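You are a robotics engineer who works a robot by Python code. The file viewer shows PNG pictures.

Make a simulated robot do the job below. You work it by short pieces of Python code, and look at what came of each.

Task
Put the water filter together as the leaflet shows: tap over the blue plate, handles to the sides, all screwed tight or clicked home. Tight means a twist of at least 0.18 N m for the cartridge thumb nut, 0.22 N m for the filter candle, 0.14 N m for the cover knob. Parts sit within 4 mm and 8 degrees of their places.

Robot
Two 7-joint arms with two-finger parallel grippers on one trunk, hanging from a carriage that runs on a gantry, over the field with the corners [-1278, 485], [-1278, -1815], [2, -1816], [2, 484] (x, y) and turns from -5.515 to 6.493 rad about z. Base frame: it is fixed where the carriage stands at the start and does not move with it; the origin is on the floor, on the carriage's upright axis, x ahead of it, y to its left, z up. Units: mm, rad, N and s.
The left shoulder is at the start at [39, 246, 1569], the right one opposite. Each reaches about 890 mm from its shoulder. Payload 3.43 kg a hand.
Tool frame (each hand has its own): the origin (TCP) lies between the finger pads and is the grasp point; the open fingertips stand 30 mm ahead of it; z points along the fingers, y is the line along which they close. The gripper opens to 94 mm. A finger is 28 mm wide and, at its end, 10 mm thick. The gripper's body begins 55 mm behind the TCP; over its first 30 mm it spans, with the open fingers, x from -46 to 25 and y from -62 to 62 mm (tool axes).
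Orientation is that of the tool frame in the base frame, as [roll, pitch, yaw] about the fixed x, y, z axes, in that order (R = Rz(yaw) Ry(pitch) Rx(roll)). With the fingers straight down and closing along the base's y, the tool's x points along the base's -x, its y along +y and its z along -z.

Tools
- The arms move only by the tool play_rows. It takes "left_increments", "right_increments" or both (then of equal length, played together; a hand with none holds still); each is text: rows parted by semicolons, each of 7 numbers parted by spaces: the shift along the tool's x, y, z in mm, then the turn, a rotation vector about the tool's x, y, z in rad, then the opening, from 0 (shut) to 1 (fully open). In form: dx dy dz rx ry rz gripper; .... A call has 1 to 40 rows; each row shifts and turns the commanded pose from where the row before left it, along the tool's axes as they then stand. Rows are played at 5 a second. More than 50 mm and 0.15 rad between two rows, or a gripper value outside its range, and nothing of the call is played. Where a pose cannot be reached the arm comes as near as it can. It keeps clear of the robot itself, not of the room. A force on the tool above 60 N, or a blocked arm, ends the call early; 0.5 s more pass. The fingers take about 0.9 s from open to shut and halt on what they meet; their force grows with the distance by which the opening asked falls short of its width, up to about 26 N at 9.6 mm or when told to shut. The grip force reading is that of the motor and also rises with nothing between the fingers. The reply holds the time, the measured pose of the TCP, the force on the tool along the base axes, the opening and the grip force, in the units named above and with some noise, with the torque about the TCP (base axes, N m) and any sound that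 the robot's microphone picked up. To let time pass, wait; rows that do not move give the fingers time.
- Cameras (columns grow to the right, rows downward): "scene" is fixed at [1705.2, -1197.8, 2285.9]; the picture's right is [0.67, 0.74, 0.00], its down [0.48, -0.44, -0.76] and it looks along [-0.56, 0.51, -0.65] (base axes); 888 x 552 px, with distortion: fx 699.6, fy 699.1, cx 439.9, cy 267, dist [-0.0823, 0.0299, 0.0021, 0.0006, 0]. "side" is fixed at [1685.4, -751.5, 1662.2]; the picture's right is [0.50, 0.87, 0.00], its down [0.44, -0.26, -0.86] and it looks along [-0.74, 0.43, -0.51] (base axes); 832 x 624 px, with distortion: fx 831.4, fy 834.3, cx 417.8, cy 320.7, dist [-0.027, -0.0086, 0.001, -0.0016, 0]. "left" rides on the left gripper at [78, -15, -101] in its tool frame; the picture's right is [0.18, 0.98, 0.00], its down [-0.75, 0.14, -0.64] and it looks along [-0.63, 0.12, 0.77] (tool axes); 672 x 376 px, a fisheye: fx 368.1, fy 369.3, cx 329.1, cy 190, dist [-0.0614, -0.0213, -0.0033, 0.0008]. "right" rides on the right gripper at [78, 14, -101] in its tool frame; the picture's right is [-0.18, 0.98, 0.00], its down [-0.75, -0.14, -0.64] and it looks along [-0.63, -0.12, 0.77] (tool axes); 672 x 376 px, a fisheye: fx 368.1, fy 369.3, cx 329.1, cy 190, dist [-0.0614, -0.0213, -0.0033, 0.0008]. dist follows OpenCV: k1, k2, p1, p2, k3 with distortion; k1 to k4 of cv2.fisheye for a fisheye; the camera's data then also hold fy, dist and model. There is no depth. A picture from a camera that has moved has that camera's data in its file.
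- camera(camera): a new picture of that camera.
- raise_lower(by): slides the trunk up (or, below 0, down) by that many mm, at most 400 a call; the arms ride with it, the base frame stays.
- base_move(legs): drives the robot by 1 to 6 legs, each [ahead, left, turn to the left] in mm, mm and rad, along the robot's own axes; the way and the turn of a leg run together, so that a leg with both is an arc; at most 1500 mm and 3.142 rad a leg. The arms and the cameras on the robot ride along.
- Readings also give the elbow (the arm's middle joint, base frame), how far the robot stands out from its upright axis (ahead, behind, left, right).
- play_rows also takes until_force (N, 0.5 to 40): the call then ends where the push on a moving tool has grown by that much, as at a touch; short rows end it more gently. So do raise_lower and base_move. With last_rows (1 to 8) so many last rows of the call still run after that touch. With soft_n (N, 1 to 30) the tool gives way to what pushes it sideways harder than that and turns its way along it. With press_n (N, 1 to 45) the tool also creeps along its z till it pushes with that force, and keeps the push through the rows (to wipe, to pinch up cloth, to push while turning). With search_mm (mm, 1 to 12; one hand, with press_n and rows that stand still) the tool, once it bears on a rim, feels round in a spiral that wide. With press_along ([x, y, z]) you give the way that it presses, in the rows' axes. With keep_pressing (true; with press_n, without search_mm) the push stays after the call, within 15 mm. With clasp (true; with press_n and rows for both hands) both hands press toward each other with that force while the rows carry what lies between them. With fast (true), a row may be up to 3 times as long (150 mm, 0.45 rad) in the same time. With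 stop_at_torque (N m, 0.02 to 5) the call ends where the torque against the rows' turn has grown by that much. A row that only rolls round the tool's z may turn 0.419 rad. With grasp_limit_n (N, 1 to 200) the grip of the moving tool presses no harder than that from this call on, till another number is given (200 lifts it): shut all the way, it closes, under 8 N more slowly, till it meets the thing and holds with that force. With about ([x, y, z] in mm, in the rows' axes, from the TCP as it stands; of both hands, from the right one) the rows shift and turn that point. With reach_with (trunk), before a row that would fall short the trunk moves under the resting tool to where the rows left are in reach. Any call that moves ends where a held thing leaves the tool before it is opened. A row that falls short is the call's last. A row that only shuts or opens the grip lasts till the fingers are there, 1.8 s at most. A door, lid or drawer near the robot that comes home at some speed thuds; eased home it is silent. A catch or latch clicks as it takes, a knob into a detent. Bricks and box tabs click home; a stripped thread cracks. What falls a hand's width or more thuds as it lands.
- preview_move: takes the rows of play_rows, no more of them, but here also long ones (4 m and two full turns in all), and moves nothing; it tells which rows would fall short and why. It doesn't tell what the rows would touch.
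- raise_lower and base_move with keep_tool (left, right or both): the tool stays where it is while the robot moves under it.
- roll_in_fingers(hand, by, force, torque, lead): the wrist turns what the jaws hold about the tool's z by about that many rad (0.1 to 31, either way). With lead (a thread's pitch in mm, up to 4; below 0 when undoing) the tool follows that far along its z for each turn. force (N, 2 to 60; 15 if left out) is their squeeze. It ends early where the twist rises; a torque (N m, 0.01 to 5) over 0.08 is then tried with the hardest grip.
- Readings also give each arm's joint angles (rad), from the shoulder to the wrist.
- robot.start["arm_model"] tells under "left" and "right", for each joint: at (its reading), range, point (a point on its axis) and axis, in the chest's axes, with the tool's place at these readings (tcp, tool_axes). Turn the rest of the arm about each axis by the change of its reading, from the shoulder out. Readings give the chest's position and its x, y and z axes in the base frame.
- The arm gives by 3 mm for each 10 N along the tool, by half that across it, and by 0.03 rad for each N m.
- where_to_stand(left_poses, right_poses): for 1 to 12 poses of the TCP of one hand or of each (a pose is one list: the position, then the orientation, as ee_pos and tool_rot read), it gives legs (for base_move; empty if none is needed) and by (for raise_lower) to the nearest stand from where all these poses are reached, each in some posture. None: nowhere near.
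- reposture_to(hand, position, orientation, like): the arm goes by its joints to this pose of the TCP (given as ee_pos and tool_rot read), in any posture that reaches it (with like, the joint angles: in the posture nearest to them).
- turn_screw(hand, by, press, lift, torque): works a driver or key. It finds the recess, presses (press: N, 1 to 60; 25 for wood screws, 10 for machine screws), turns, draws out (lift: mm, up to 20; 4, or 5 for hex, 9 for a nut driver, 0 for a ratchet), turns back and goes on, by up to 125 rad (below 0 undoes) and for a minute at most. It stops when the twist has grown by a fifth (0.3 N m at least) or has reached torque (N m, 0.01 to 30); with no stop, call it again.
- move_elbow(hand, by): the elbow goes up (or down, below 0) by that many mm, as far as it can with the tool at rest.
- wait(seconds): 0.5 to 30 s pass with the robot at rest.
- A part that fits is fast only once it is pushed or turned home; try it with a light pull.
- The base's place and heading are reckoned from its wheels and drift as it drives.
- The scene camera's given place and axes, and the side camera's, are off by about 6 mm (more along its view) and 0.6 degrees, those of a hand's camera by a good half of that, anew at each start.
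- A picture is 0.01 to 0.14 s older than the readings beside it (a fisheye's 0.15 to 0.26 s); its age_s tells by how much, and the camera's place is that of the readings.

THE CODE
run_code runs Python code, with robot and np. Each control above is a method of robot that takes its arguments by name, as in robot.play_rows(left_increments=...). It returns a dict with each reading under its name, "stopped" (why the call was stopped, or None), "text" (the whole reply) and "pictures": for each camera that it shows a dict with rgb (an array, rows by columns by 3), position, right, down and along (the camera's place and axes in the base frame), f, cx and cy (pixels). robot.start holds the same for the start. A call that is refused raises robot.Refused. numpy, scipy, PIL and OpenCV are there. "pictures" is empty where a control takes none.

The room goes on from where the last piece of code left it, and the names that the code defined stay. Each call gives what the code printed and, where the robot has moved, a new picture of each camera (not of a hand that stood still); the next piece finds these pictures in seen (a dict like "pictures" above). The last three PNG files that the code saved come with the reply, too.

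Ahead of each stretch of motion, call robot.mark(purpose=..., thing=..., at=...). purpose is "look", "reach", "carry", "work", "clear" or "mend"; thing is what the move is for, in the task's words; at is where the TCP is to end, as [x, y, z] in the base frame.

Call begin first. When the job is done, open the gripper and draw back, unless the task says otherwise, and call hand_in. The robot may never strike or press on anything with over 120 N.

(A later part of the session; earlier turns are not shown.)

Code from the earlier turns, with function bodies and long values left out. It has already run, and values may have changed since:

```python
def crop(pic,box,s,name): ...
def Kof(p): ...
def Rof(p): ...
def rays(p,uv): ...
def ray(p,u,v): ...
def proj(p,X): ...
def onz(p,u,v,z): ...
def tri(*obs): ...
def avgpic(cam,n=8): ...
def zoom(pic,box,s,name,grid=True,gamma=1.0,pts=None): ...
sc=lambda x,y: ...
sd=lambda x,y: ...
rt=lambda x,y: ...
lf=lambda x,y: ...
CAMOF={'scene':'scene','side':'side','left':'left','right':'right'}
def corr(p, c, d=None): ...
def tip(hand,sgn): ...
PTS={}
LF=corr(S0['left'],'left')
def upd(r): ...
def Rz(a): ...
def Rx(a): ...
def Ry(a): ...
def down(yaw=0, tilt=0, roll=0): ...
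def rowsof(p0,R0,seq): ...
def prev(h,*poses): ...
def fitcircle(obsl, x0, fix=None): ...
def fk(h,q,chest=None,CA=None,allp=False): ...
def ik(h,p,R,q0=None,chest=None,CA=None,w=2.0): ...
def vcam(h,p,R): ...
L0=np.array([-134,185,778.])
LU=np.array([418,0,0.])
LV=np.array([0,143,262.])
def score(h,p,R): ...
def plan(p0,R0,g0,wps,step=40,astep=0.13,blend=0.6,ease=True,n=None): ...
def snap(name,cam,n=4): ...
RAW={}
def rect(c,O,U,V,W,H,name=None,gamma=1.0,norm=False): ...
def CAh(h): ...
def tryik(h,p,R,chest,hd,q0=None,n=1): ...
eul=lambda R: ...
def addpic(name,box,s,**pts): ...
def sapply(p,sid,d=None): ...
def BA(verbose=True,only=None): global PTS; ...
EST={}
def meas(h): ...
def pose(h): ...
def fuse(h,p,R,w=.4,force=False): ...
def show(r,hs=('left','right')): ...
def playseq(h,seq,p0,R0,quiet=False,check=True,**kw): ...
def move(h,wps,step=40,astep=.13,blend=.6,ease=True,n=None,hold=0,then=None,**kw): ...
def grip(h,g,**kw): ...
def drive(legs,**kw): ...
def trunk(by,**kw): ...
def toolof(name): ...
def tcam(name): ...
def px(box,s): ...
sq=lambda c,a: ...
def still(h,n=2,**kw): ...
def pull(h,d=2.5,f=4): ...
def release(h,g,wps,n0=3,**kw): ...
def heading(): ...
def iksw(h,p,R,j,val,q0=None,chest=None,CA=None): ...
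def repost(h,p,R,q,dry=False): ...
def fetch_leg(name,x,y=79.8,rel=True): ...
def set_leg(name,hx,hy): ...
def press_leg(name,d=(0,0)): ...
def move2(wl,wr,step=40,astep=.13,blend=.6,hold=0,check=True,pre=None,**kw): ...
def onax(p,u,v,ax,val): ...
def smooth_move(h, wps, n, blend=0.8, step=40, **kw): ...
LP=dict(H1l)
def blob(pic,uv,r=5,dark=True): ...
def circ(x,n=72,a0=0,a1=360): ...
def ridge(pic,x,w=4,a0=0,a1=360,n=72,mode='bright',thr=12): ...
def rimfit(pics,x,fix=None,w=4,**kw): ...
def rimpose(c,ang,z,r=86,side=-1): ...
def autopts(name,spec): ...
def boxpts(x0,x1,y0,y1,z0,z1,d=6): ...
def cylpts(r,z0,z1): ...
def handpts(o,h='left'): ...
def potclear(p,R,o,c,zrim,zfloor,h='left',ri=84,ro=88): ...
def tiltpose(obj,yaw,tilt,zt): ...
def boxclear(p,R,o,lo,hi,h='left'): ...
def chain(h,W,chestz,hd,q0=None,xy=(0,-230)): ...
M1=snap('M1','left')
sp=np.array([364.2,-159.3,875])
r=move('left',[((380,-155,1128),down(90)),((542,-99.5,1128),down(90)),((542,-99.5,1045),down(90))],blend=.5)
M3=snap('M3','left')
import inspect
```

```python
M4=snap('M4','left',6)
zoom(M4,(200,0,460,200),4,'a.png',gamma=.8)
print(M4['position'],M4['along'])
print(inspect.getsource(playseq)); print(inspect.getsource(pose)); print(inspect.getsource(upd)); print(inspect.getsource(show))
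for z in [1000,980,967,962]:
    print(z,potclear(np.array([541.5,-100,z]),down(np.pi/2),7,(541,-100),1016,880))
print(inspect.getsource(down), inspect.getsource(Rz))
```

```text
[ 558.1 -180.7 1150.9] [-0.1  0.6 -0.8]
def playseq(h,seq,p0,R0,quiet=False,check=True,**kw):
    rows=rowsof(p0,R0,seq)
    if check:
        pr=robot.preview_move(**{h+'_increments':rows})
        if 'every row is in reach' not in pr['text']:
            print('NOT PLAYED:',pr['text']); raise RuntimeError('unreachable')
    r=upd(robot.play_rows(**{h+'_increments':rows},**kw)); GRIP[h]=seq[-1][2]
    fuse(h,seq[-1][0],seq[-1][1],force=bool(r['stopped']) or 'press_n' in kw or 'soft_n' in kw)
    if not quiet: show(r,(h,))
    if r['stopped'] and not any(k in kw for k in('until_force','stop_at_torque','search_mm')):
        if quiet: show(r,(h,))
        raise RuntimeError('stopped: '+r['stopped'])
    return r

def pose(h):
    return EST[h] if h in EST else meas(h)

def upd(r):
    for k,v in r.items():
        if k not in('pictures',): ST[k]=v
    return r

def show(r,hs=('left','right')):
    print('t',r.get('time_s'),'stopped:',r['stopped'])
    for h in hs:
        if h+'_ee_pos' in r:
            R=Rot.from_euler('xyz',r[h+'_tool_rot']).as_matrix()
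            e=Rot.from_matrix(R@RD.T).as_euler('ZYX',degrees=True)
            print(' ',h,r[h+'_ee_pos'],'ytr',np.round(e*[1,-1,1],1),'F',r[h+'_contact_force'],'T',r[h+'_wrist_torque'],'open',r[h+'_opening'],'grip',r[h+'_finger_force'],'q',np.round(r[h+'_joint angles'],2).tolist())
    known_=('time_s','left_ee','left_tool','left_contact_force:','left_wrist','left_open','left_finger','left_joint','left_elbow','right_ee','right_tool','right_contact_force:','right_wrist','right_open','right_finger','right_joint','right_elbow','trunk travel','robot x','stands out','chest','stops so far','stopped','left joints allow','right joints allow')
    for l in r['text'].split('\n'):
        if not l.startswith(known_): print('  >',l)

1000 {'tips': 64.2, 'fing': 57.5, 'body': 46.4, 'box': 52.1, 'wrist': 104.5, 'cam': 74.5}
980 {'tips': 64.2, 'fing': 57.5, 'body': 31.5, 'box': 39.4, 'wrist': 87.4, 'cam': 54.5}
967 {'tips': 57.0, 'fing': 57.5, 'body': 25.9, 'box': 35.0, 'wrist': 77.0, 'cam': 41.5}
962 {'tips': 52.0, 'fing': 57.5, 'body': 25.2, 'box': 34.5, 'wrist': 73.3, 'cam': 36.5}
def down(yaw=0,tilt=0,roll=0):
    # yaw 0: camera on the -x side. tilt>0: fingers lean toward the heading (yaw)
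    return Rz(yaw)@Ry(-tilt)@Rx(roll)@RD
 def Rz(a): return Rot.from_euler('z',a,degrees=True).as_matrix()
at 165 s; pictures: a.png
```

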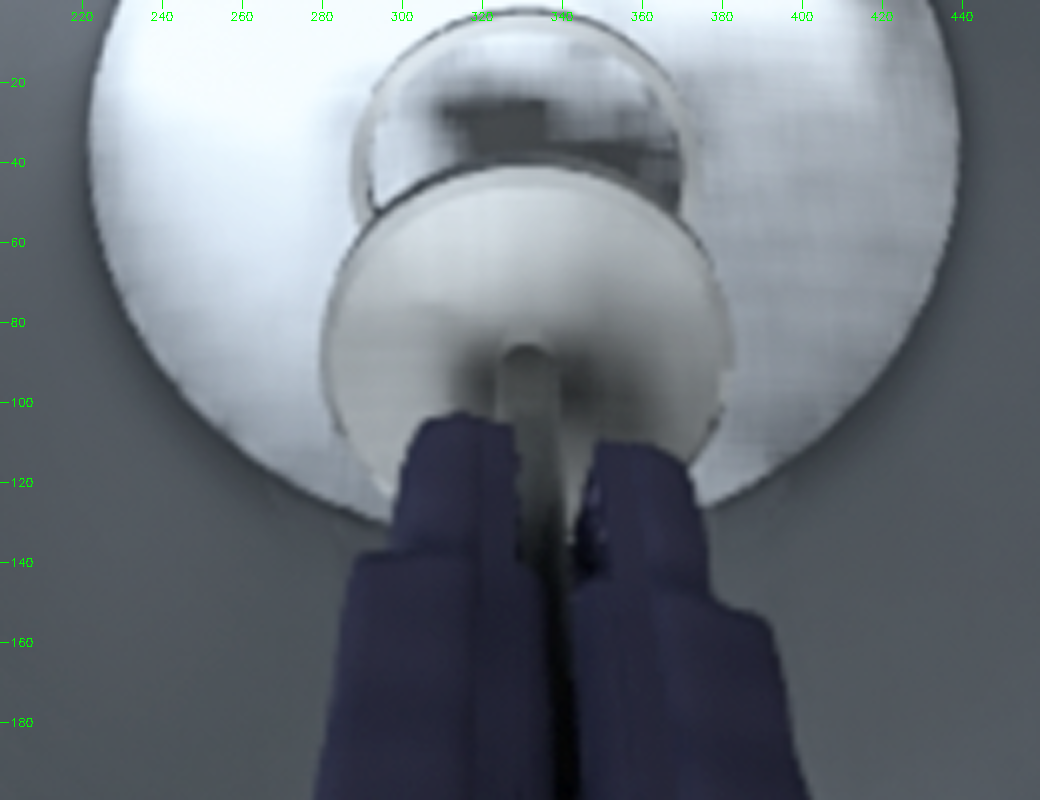

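```python
P=px((200,0,460,200),4)
def PP(l): return [P(*a) if callable(P) else None for a in l]
try:
    floor=PP([(90,120),(110,250),(170,375),(270,472),(370,520),(730,497),(830,435),(910,330),(955,200),(960,120),(945,15),(105,15)])
except Exception as e: print(e)
ring=PP([(352,170),(362,110),(410,50),(470,17),(525,8),(590,18),(650,58),(690,120),(702,170)])
ringin=PP([(368,175),(378,120),(420,65),(475,38),(525,30),(585,40),(640,78),(672,125),(683,175)])
foot=PP([(322,360),(335,285),(385,218),(450,178),(525,164),(600,177),(670,220),(718,285),(734,360),(720,425),(335,430)])
print(fitcircle([(M4,floor)],[541,-100,880,84],fix={2:880}))
print(fitcircle([(M4,floor)],[541,-100,880,84],fix={3:84.5}))
print(fitcircle([(M4,ring)],[541,-100,885,32],fix={2:885}))
print(fitcircle([(M4,ringin)],[541,-100,885,32],fix={2:885}))
print(fitcircle([(M4,foot)],[541,-100,967,28],fix={2:1045.3-87+9}))
print(fitcircle([(M4,foot)],[541,-100,967,28],fix={3:28}))
```

```text
(array([ 540.5, -101. ,  880. ,   85.3]), np.float64(0.7902684701434989))
(array([ 540.7, -101.8,  882.5,   84.5]), np.float64(0.7829971836856235))
(array([ 540.8, -101.3,  885. ,   32.5]), np.float64(0.2371777290449278))
(array([ 540.8, -100.2,  885. ,   29.4]), np.float64(0.163153434829987))
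(array([541. , -98.6, 967.3,  28.4]), np.float64(0.25380195108066356))
(array([541.3, -99.9, 970.1,  28. ]), np.float64(0.24995469733388487))
at 165 s; pictures: none, as the robot has not moved
```

```python
robot.mark(purpose='carry',thing='spindle',at=[541.7,-101.2,967])
r=move('left',[(np.array([541.7,-101.2,978]),down(90))],step=25)
r=move('left',[(np.array([541.7,-101.2,963]),down(90))],step=2.5,ease=False,until_force=4)
M5=snap('M5','left',4)
zoom(M5,(200,0,460,200),4,'a.png',gamma=.8)
```

```text
t 166.4 stopped: None
  left [542.0, -100.9, 979.1] ytr [90.   0.3 -0.1] F [0.3, -0.8, -0.3] T [0.0, 0.02, 0.0] open 7.0 grip 26.3 q [0.22, -0.1, 0.18, 1.16, 0.61, -1.32, 1.15]
t 168.6 stopped: stopped in row 7 (left hand): the force on the tool changed by as much as was asked; the commanded pose now lies on the row's line, as far along as the tool got
  left [543.5, -101.8, 964.7] ytr [89.9  0.3 -0. ] F [-0.3, 0.1, 0.4] T [-0.02, 0.02, 0.02] open 7.0 grip 26.4 q [0.25, -0.11, 0.22, 1.1, 0.58, -1.27, 1.16]
at 169 s; pictures: scene, left, side, a.png
```

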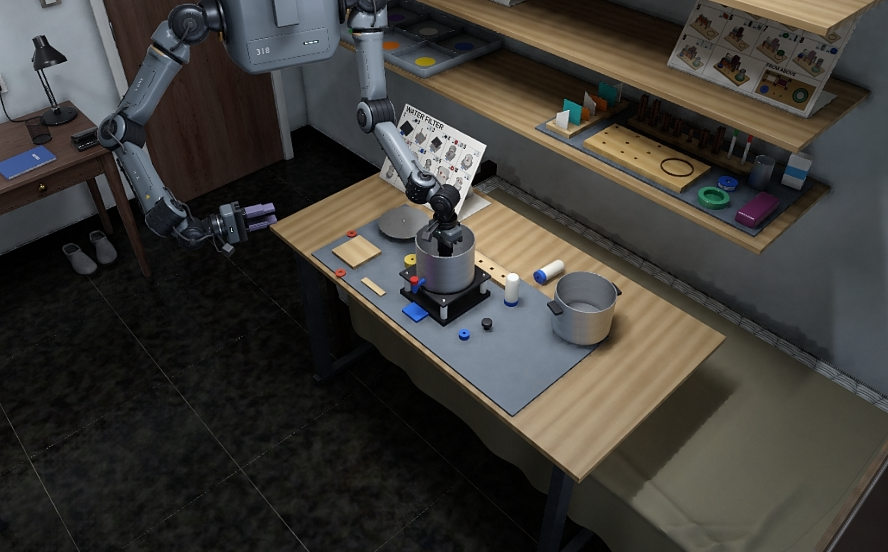

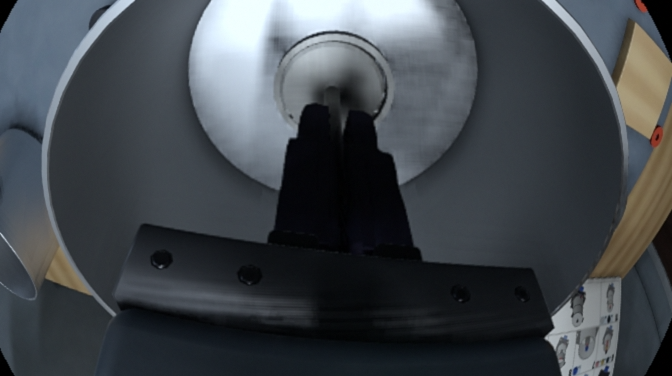

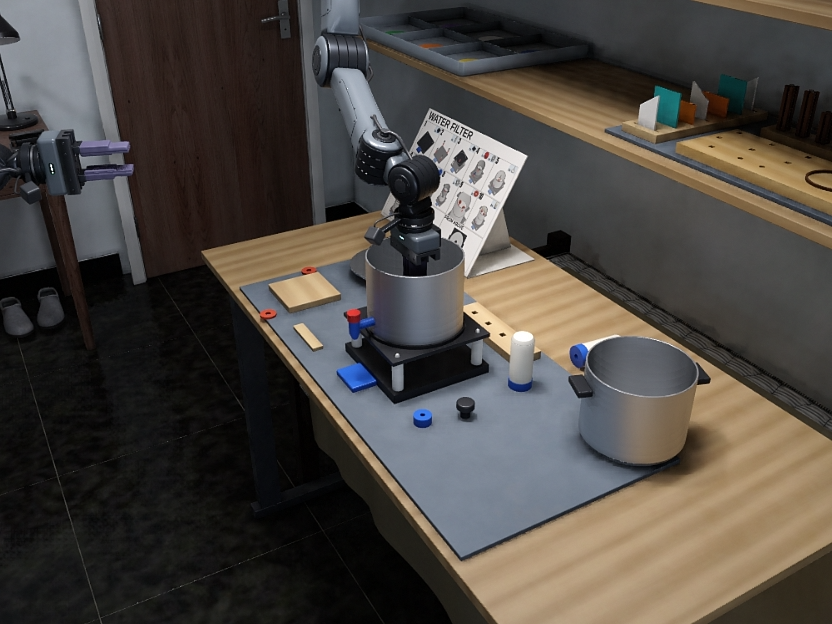

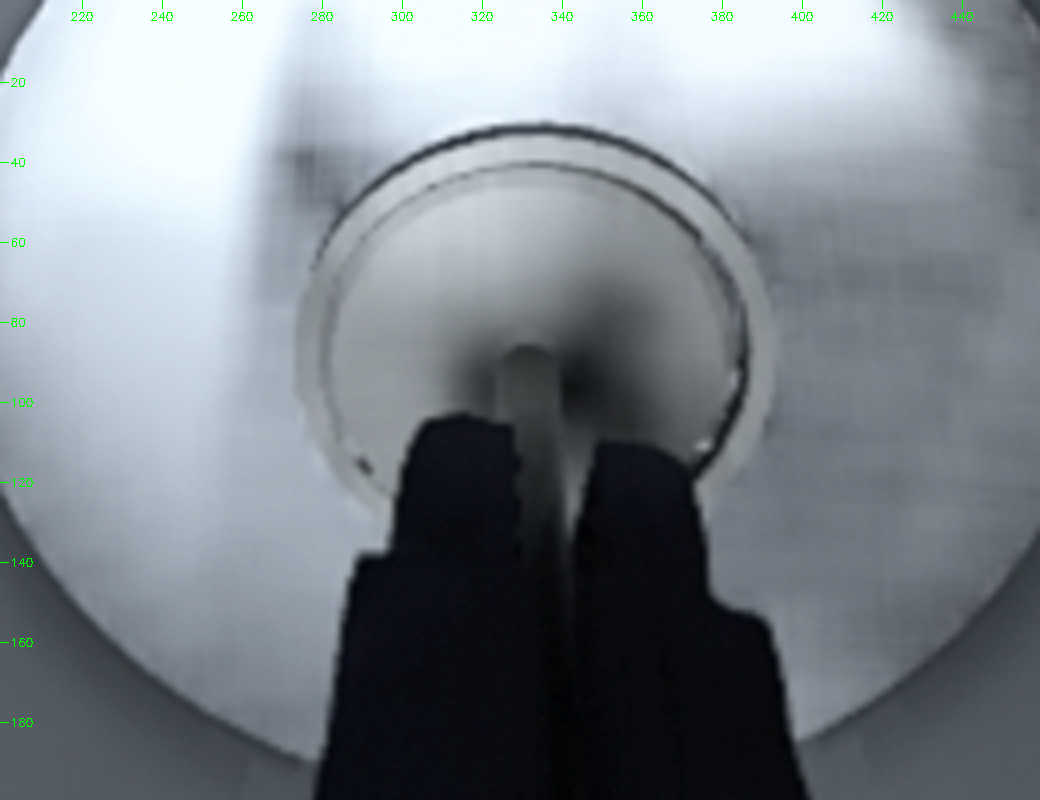

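```python
robot.mark(purpose='work',thing='spindle',at=[541.7,-101.2,964])
print(pose('left'))
r=still('left',6,press_n=15)
print(r['text'][-600:])
```

```text
(array([ 543.5, -101.8,  964.7]), array([[-0., -1.,  0.],
       [-1.,  0.,  0.],
       [-0., -0., -1.]]))
t 169.9 stopped: None
  left [544.2, -100.4, 964.9] ytr [89.9  0.1  0.3] F [-6.7, 1.3, 13.6] T [-0.11, 0.26, -0.01] open 7.0 grip 26.0 q [0.25, -0.11, 0.23, 1.09, 0.57, -1.27, 1.16]
  > left_mean force: [-5.66, 1.44, 13.98]
  > right_mean force: [-0.02, -0.02, 0.03]
-0.5, 0.5]
right_mean force: [-0.02, -0.02, 0.03]
right_wrist_torque: [0.02, 0.01, -0.03]
right_opening: 27.8
right_finger_force: 0.0
right_joint angles: [0.325, 0.831, -0.709, 1.381, -1.049, 0.935, -1.489]
right_elbow: [-28.1, -731.3, 1374.3]
left joints allow a turn about the tool's z of: [6.283, -1.047]
trunk travel left (down, up): [-751.0, 30.0]
robot x, y, heading: [-3.3, -228.7, -0.339]
stands out: [534.0, 94.0, 356.0, 563.0]
chest position: [-1.0, -229.8, 1598.3]
chest axes: [[0.9438, -0.3304, -0.0002], [0.3304, 0.9438, 0.0004], [0.0, -0.0004, 1.0]]
stops so far: 1, the hardest at 68 N
at 170 s; pictures: scene, side
```

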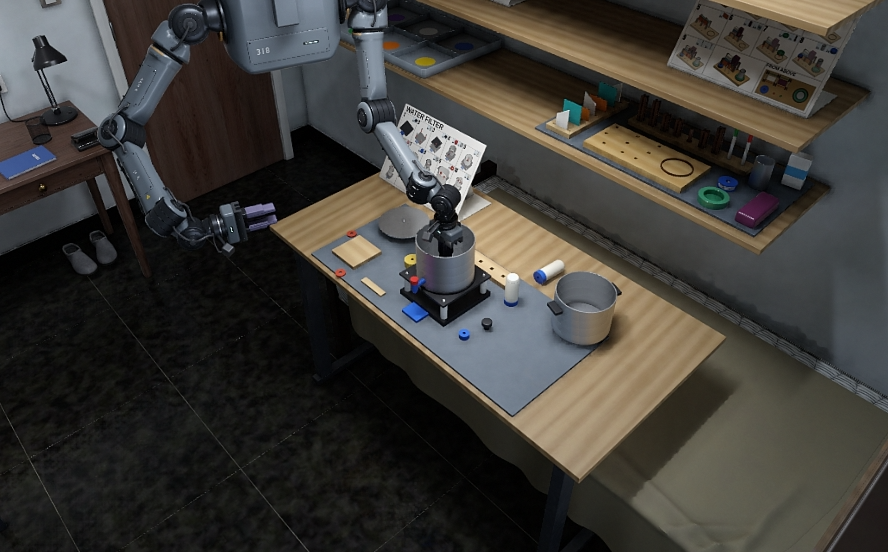

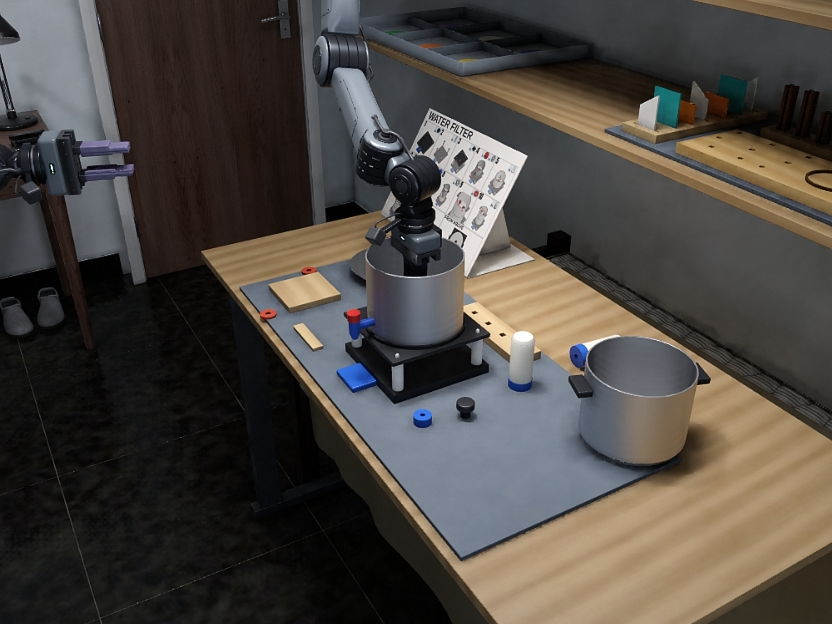

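```python
print(L0,LU,LV)
for nm,c in [('a.png',LF),('b.png',LP)]:
    print(c['position'],c['rgb'].shape)
    rect(c,L0,LU,LV,1400,1000,nm,norm=True)
```

```text
[-134.  185.  778.] [418.   0.   0.] [  0. 143. 262.]
[ 430.2   64.4 1236. ] (376, 672, 3)
code12:7: RuntimeWarning: invalid value encountered in divide
  if norm: im=np.clip(im.astype(float)*245/np.percentile(im,97),0,255).astype(np.uint8)
code12:7: RuntimeWarning: invalid value encountered in cast
  if norm: im=np.clip(im.astype(float)*245/np.percentile(im,97),0,255).astype(np.uint8)
[ 424.4 -101.9 1054.4] (376, 672, 3)
at 170 s; pictures: a.png, b.png
```

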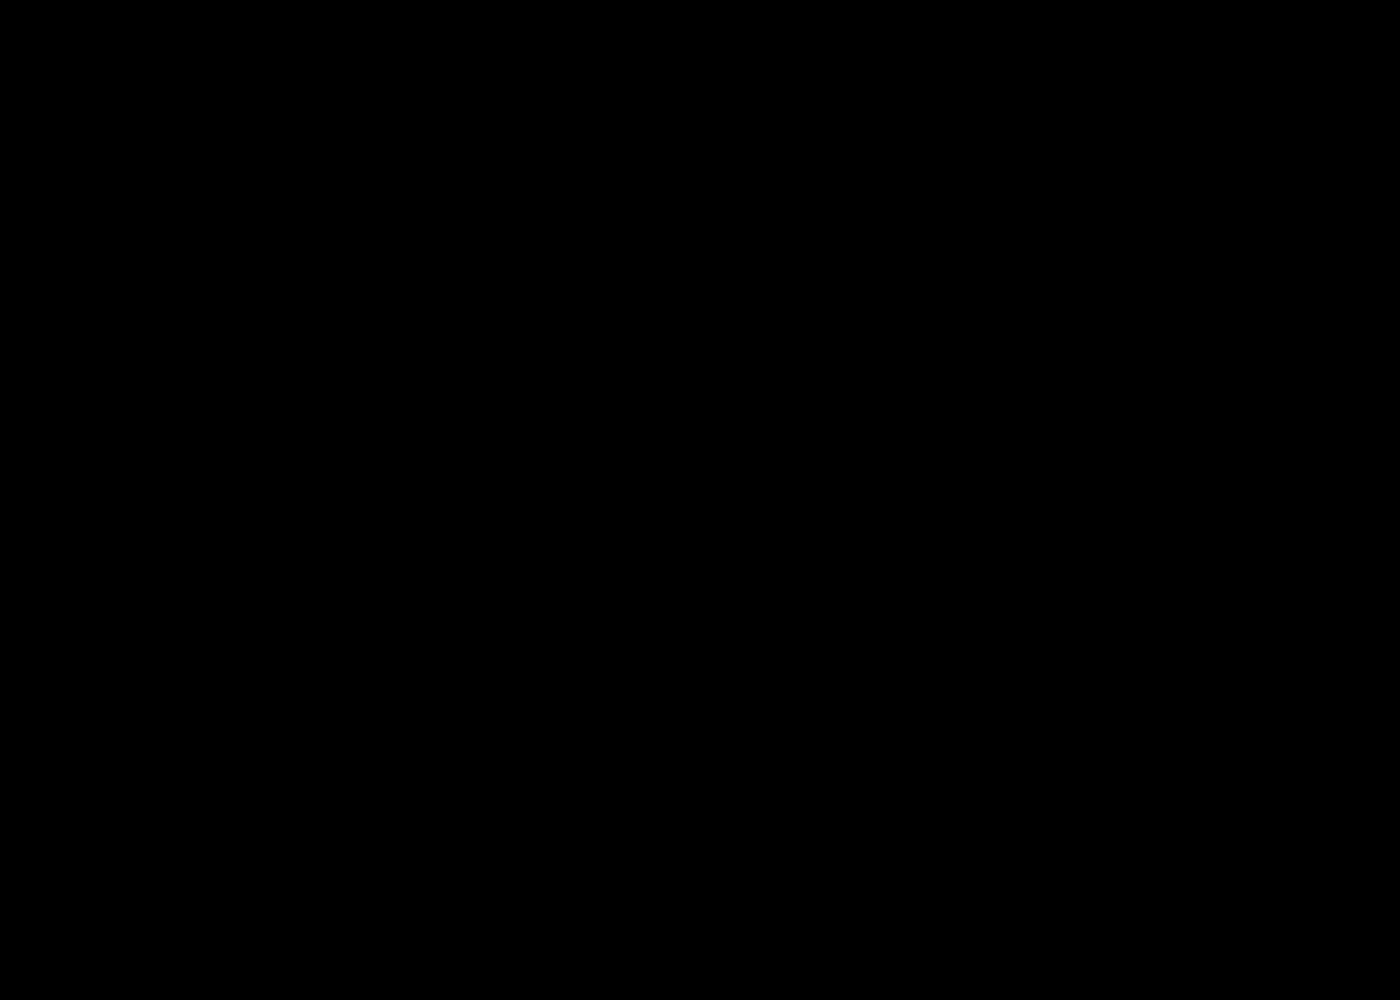

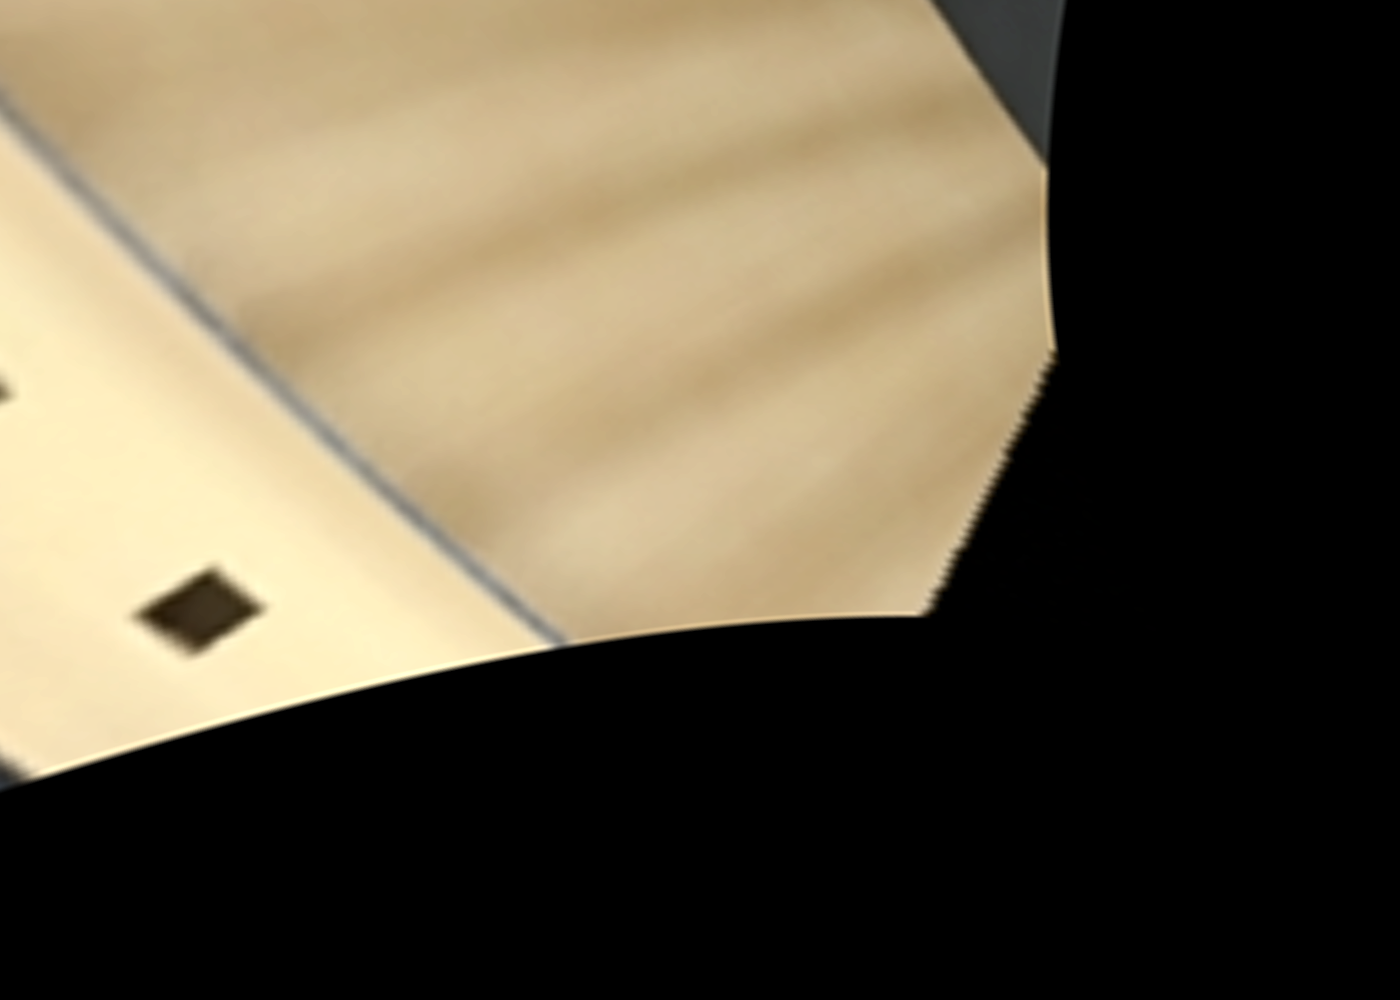

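```python
cen=L0+LU/2+LV/2
cand=[]
for k,p in RAW.items():
    try:
        c=corr(p,CAMOF[k])
    except Exception as e: continue
    d=cen-c['position']; 
    if d@c['along']<=0: continue
    cs=np.array([L0,L0+LU,L0+LV,L0+LU+LV,cen])
    uv=proj(c,cs); H_,W_=c['rgb'].shape[:2]
    ins=((uv[:,0]>0)&(uv[:,0]<W_)&(uv[:,1]>0)&(uv[:,1]<H_)).sum()
    area=np.linalg.norm(uv[0]-uv[3])*np.linalg.norm(uv[1]-uv[2])/2
    if ins>=3: cand.append((round(area),k,int(ins)))
print(sorted(cand)[::-1][:12])
k1=sorted(cand)[::-1]
rect(corr(RAW[k1[0][1]],CAMOF[k1[0][1]]),L0,LU,LV,1400,1000,'a.png',norm=True)
rect(corr(RAW[k1[1][1]],CAMOF[k1[1][1]]),L0,LU,LV,1400,1000,'b.png',norm=True);
```

```text
[(137535, 'A3', 3), (94391, 'A2', 4), (38165, 'B0r', 3), (37937, 'B1r', 3), (30191, 'F5', 3), (29985, 'F4', 3), (29859, 'F3', 3), (28155, 'F2', 3), (24566, 'F1', 3), (23589, 'M4', 3), (23589, 'M3', 3), (23346, 'M5', 3)]
at 170 s; pictures: a.png, b.png
```

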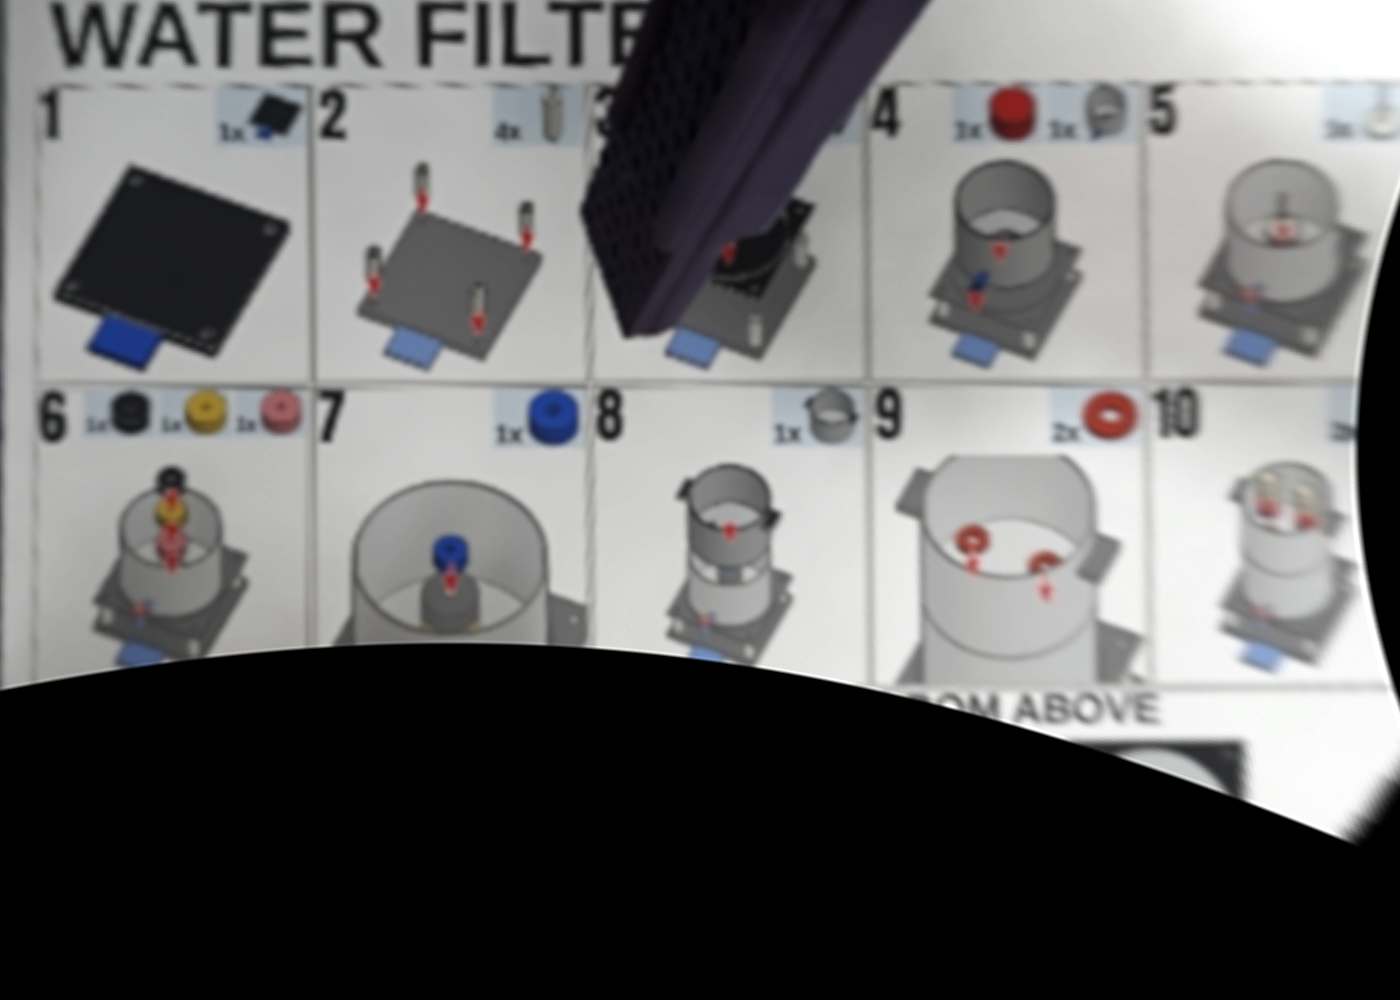

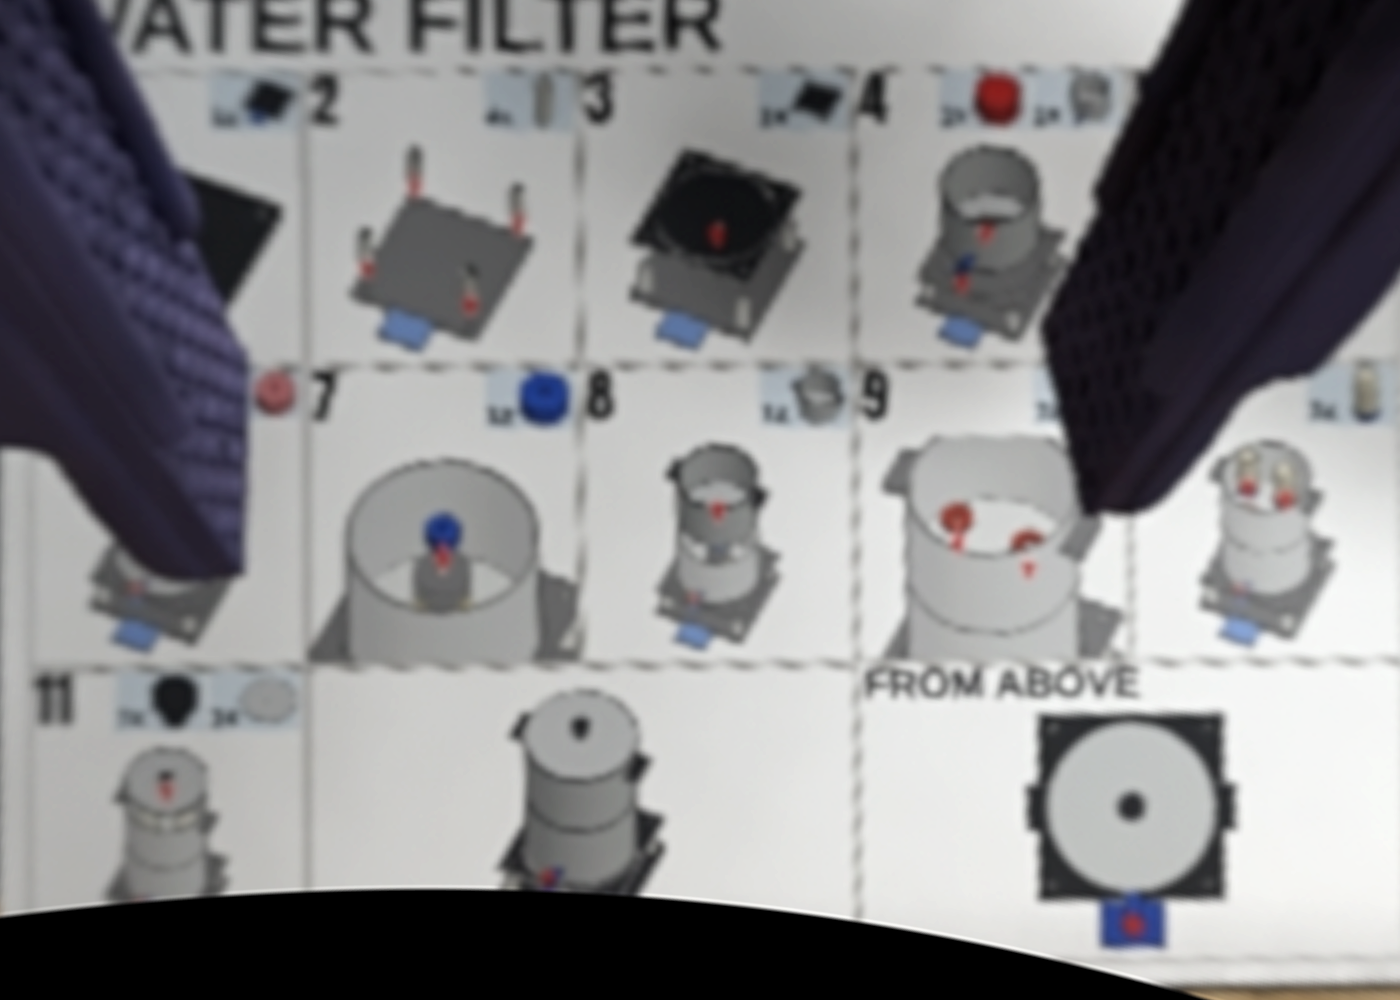

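```python
p,R=pose('left'); print(p)
r=move('left',[(np.array([542.0,-100.8,964.5]),down(90))],n=1,ease=False,hold=1,check=False)
r=still('left',8,press_n=26)
print(r.get('heard'))
```

```text
[ 544.2 -100.4  964.9]
t 170.4 stopped: None
  left [543.5, -102.1, 964.6] ytr [90.  -0.1 -0.3] F [-2.6, 1.5, 12.8] T [-0.07, 0.22, 0.01] open 7.0 grip 25.9 q [0.24, -0.12, 0.23, 1.1, 0.57, -1.26, 1.16]
t 172.2 stopped: None
  left [544.3, -102.6, 958.9] ytr [90.   0.1 -0.2] F [-5.0, 2.1, 22.1] T [-0.02, 0.32, 0.0] open 7.3 grip 25.7 q [0.26, -0.12, 0.24, 1.07, 0.56, -1.24, 1.16]
  > left_mean force: [-5.65, 2.1, 21.79]
  > right_mean force: [0.04, 0.29, 0.13]
None
at 172 s; pictures: scene, left, side
```

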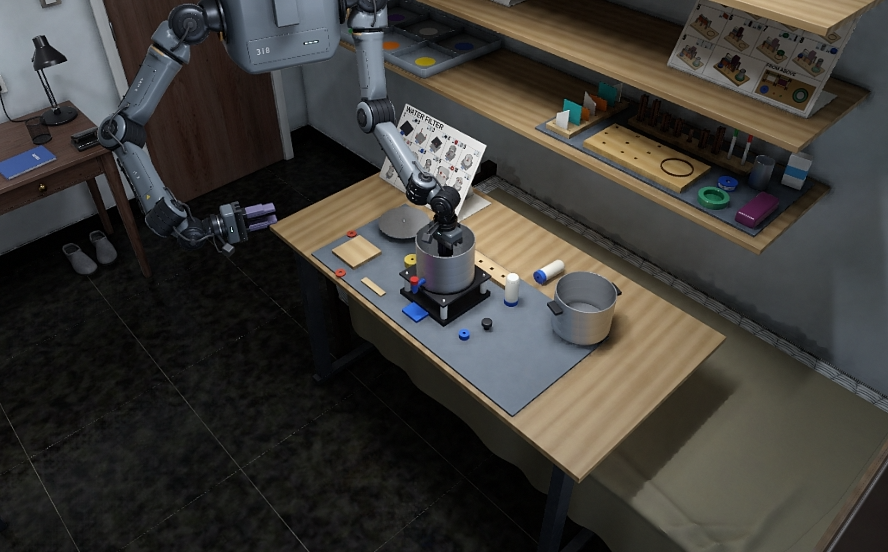

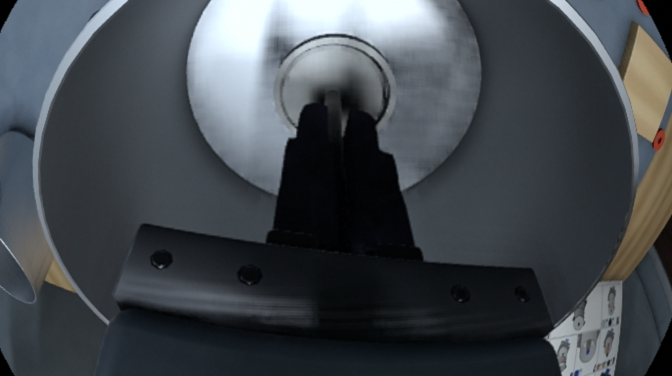

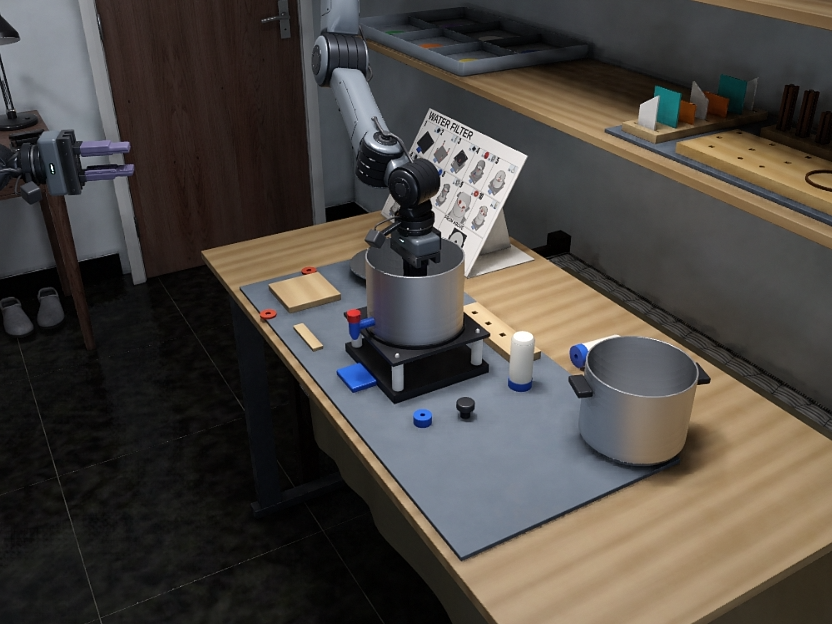

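```python
M6=snap('M6','left',4)
zoom(M6,(250,10,420,150),6,'a.png',gamma=.8)
zoom(M5,(250,10,420,150),6,'b.png',gamma=.8)
```

```text
at 172 s; pictures: a.png, b.png
```

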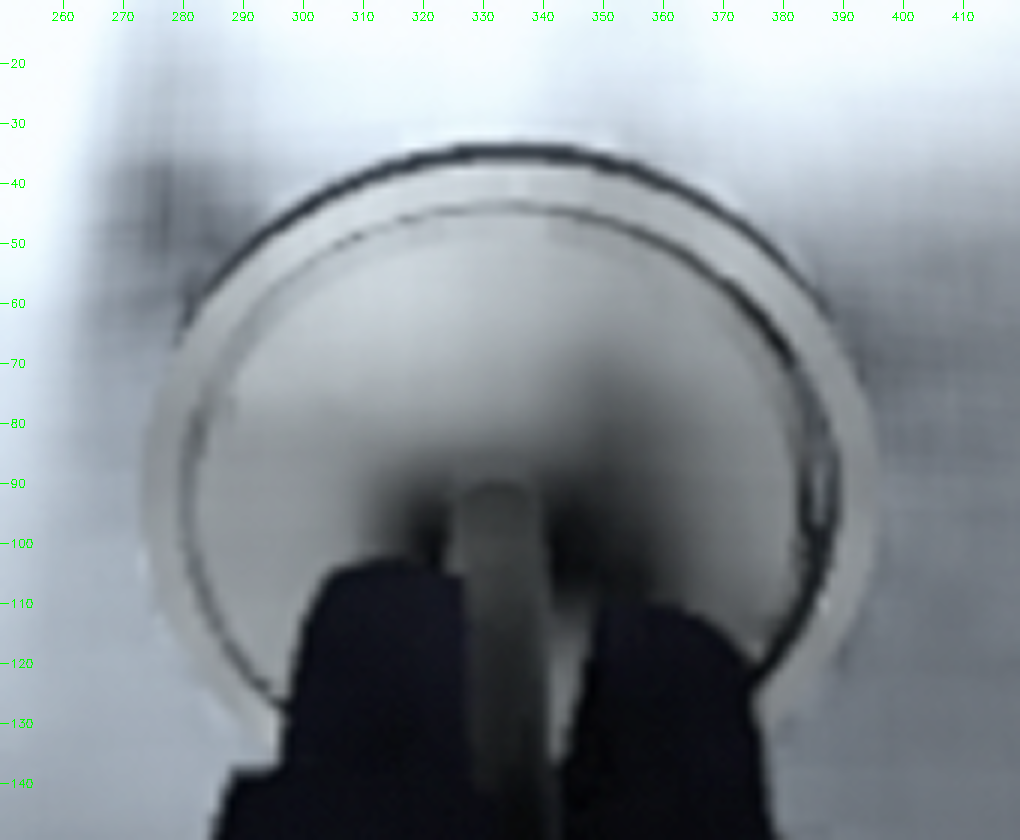

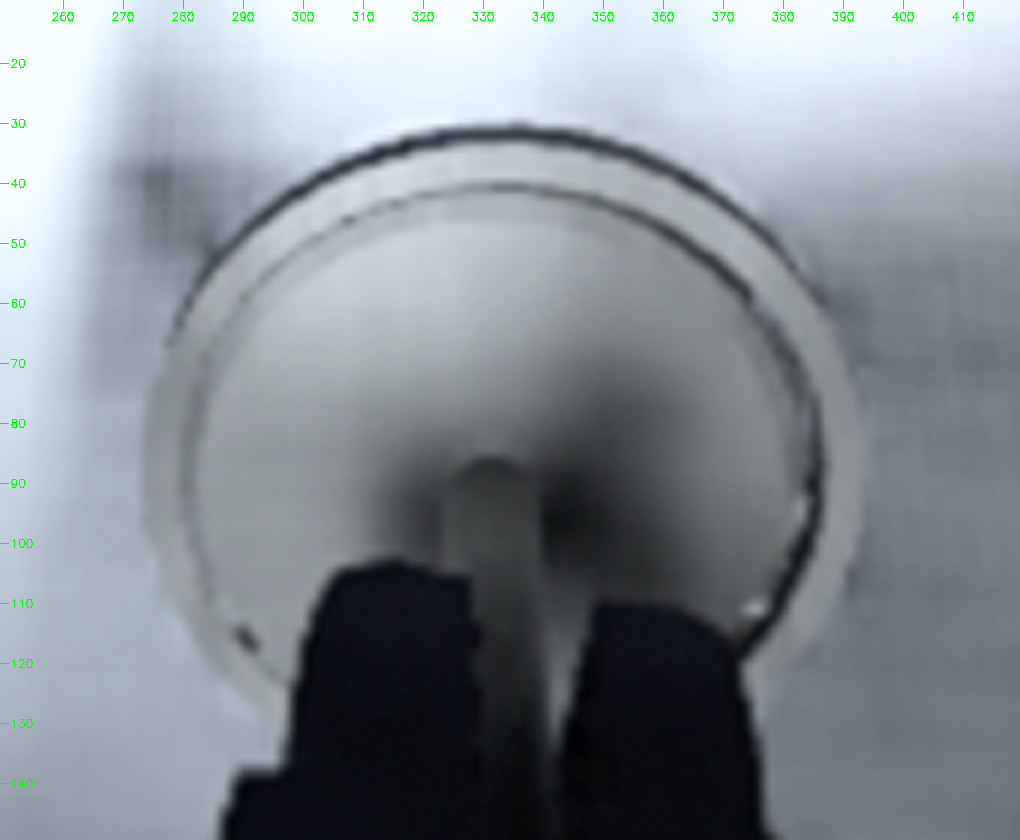

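```python
p,R=pose('left')
r=move('left',[(p+[-1.0,0.5,6.5],R)],n=2,ease=False,hold=2,check=False)
EST['left']=(np.array(r['left_ee_pos']),down(90))
```

```text
t 173.1 stopped: None
  left [541.8, -102.4, 958.3] ytr [89.8  0.1 -0.7] F [0.7, 0.0, 3.6] T [-0.05, -0.01, 0.02] open 7.0 grip 26.1 q [0.24, -0.12, 0.24, 1.09, 0.56, -1.24, 1.16]
  > left_mean force: [1.5, 0.19, 3.51]
  > right_mean force: [0.07, -0.2, -0.24]
at 173 s; pictures: scene, side
```

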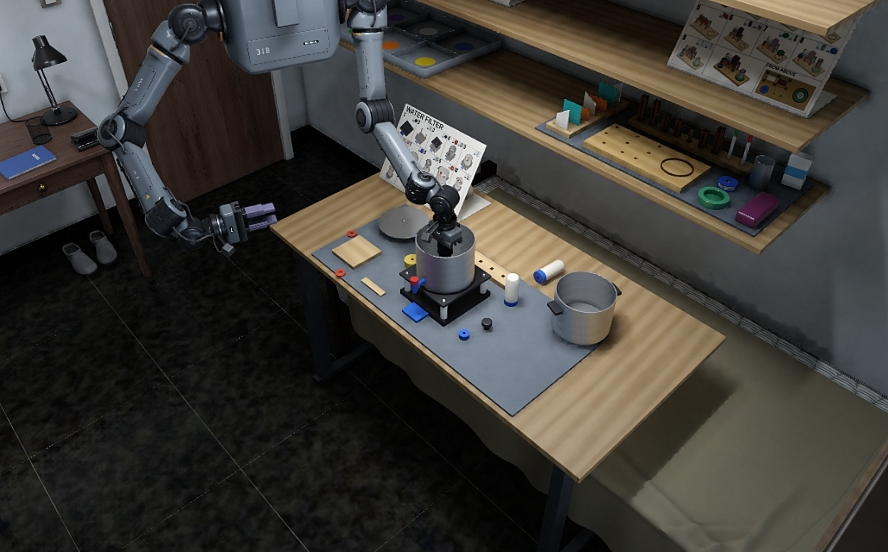

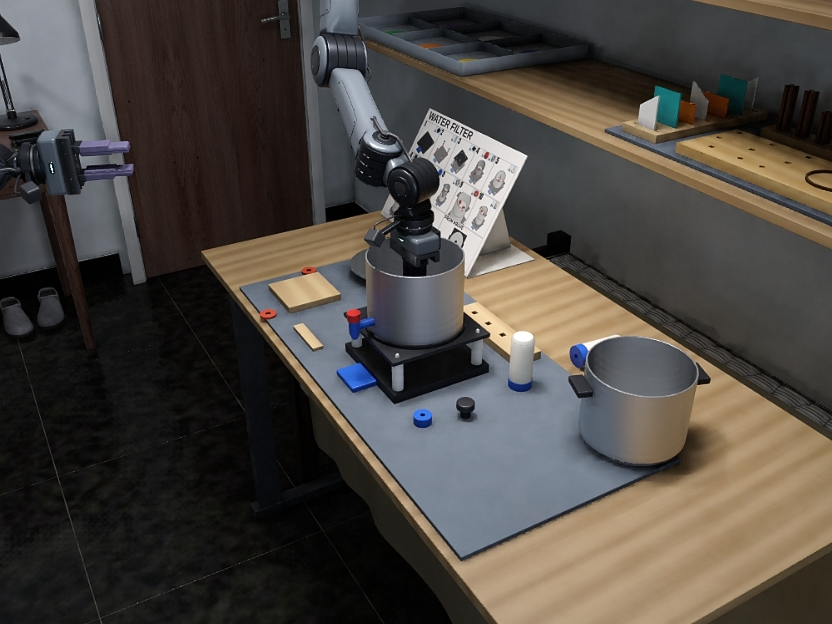

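```python
p,R=pose('left')
r=move('left',[(p+[0,0,2.8],R)],n=2,ease=False,hold=3,check=False)
```

```text
t 174.2 stopped: None
  left [539.7, -101.1, 960.1] ytr [89.8  0.1 -0.5] F [1.2, -0.3, 0.3] T [0.06, -0.04, -0.02] open 7.0 grip 26.2 q [0.24, -0.12, 0.23, 1.1, 0.57, -1.25, 1.15]
  > left_mean force: [0.81, 0.0, -0.61]
  > right_mean force: [-0.01, -0.25, -0.26]
at 174 s; pictures: scene, side
```

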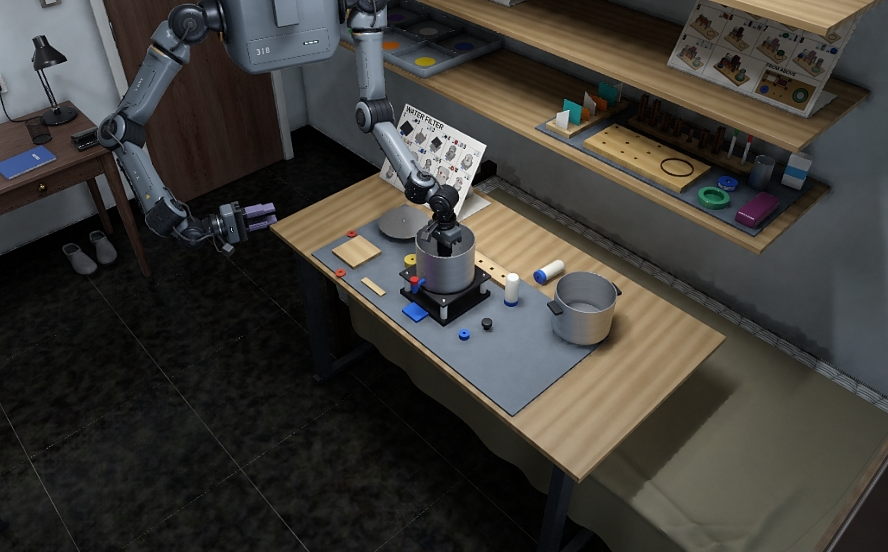

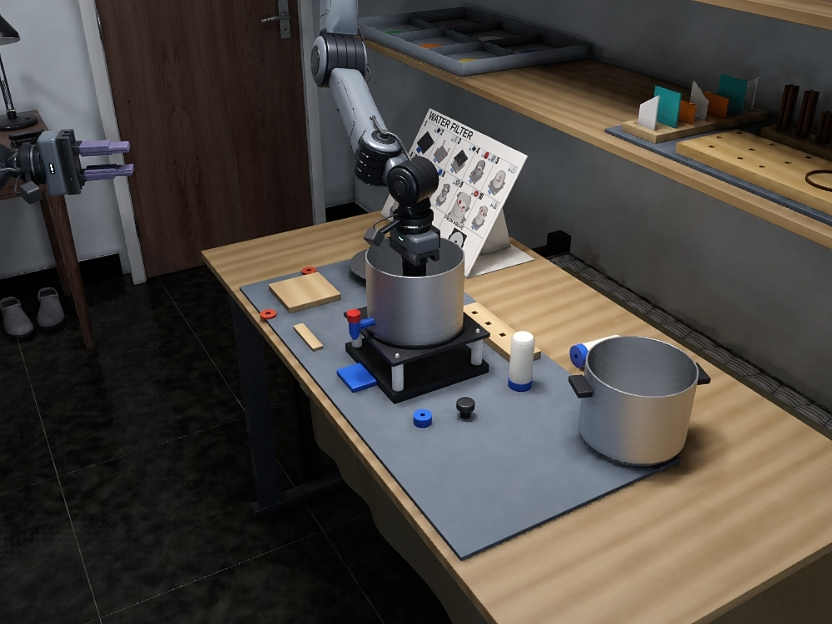

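```python
p,R=pose('left'); print(p)
robot.mark(purpose='clear',thing='spindle',at=[541.5,-101.5,1030])
p0,R0=pose('left')
R=down(90)
seq=[(p0+[0.3,0,-2.0],R,0.0),(p0+[0.3,0,-2.0],R,0.4),(p0+[0.3,0,-2.0],R,0.4)]
seq+=plan(seq[-1][0],R,0.4,[(np.array([541.5,-101.5,1030]),R,0.6)],30,.13,.6)
r=playseq('left',seq,p0,R0)
M7=snap('M7','left',6)
zoom(M7,(230,0,440,180),5,'a.png',gamma=.8)
for z in [934,930]:
    print(z,potclear(np.array([541.5,-101,z]),down(90),62,(541,-100.5),1016,880))
```

```text
[ 541.  -101.9  960.7]
t 176.7 stopped: None
  left [540.3, -103.4, 1030.2] ytr [90.1  0.1 -0.2] F [1.0, 0.1, -0.2] T [0.02, 0.02, 0.0] open 58.9 grip 0.0 q [0.18, -0.04, 0.05, 1.34, 0.74, -1.5, 1.13]
934 {'tips': 24.0, 'fing': 32.1, 'body': 24.7, 'box': 35.3, 'wrist': 55.7, 'cam': 8.6}
930 {'tips': 20.0, 'fing': 32.1, 'body': 24.7, 'box': 35.3, 'wrist': 54.0, 'cam': 4.7}
at 177 s; pictures: scene, left, side, a.png
```

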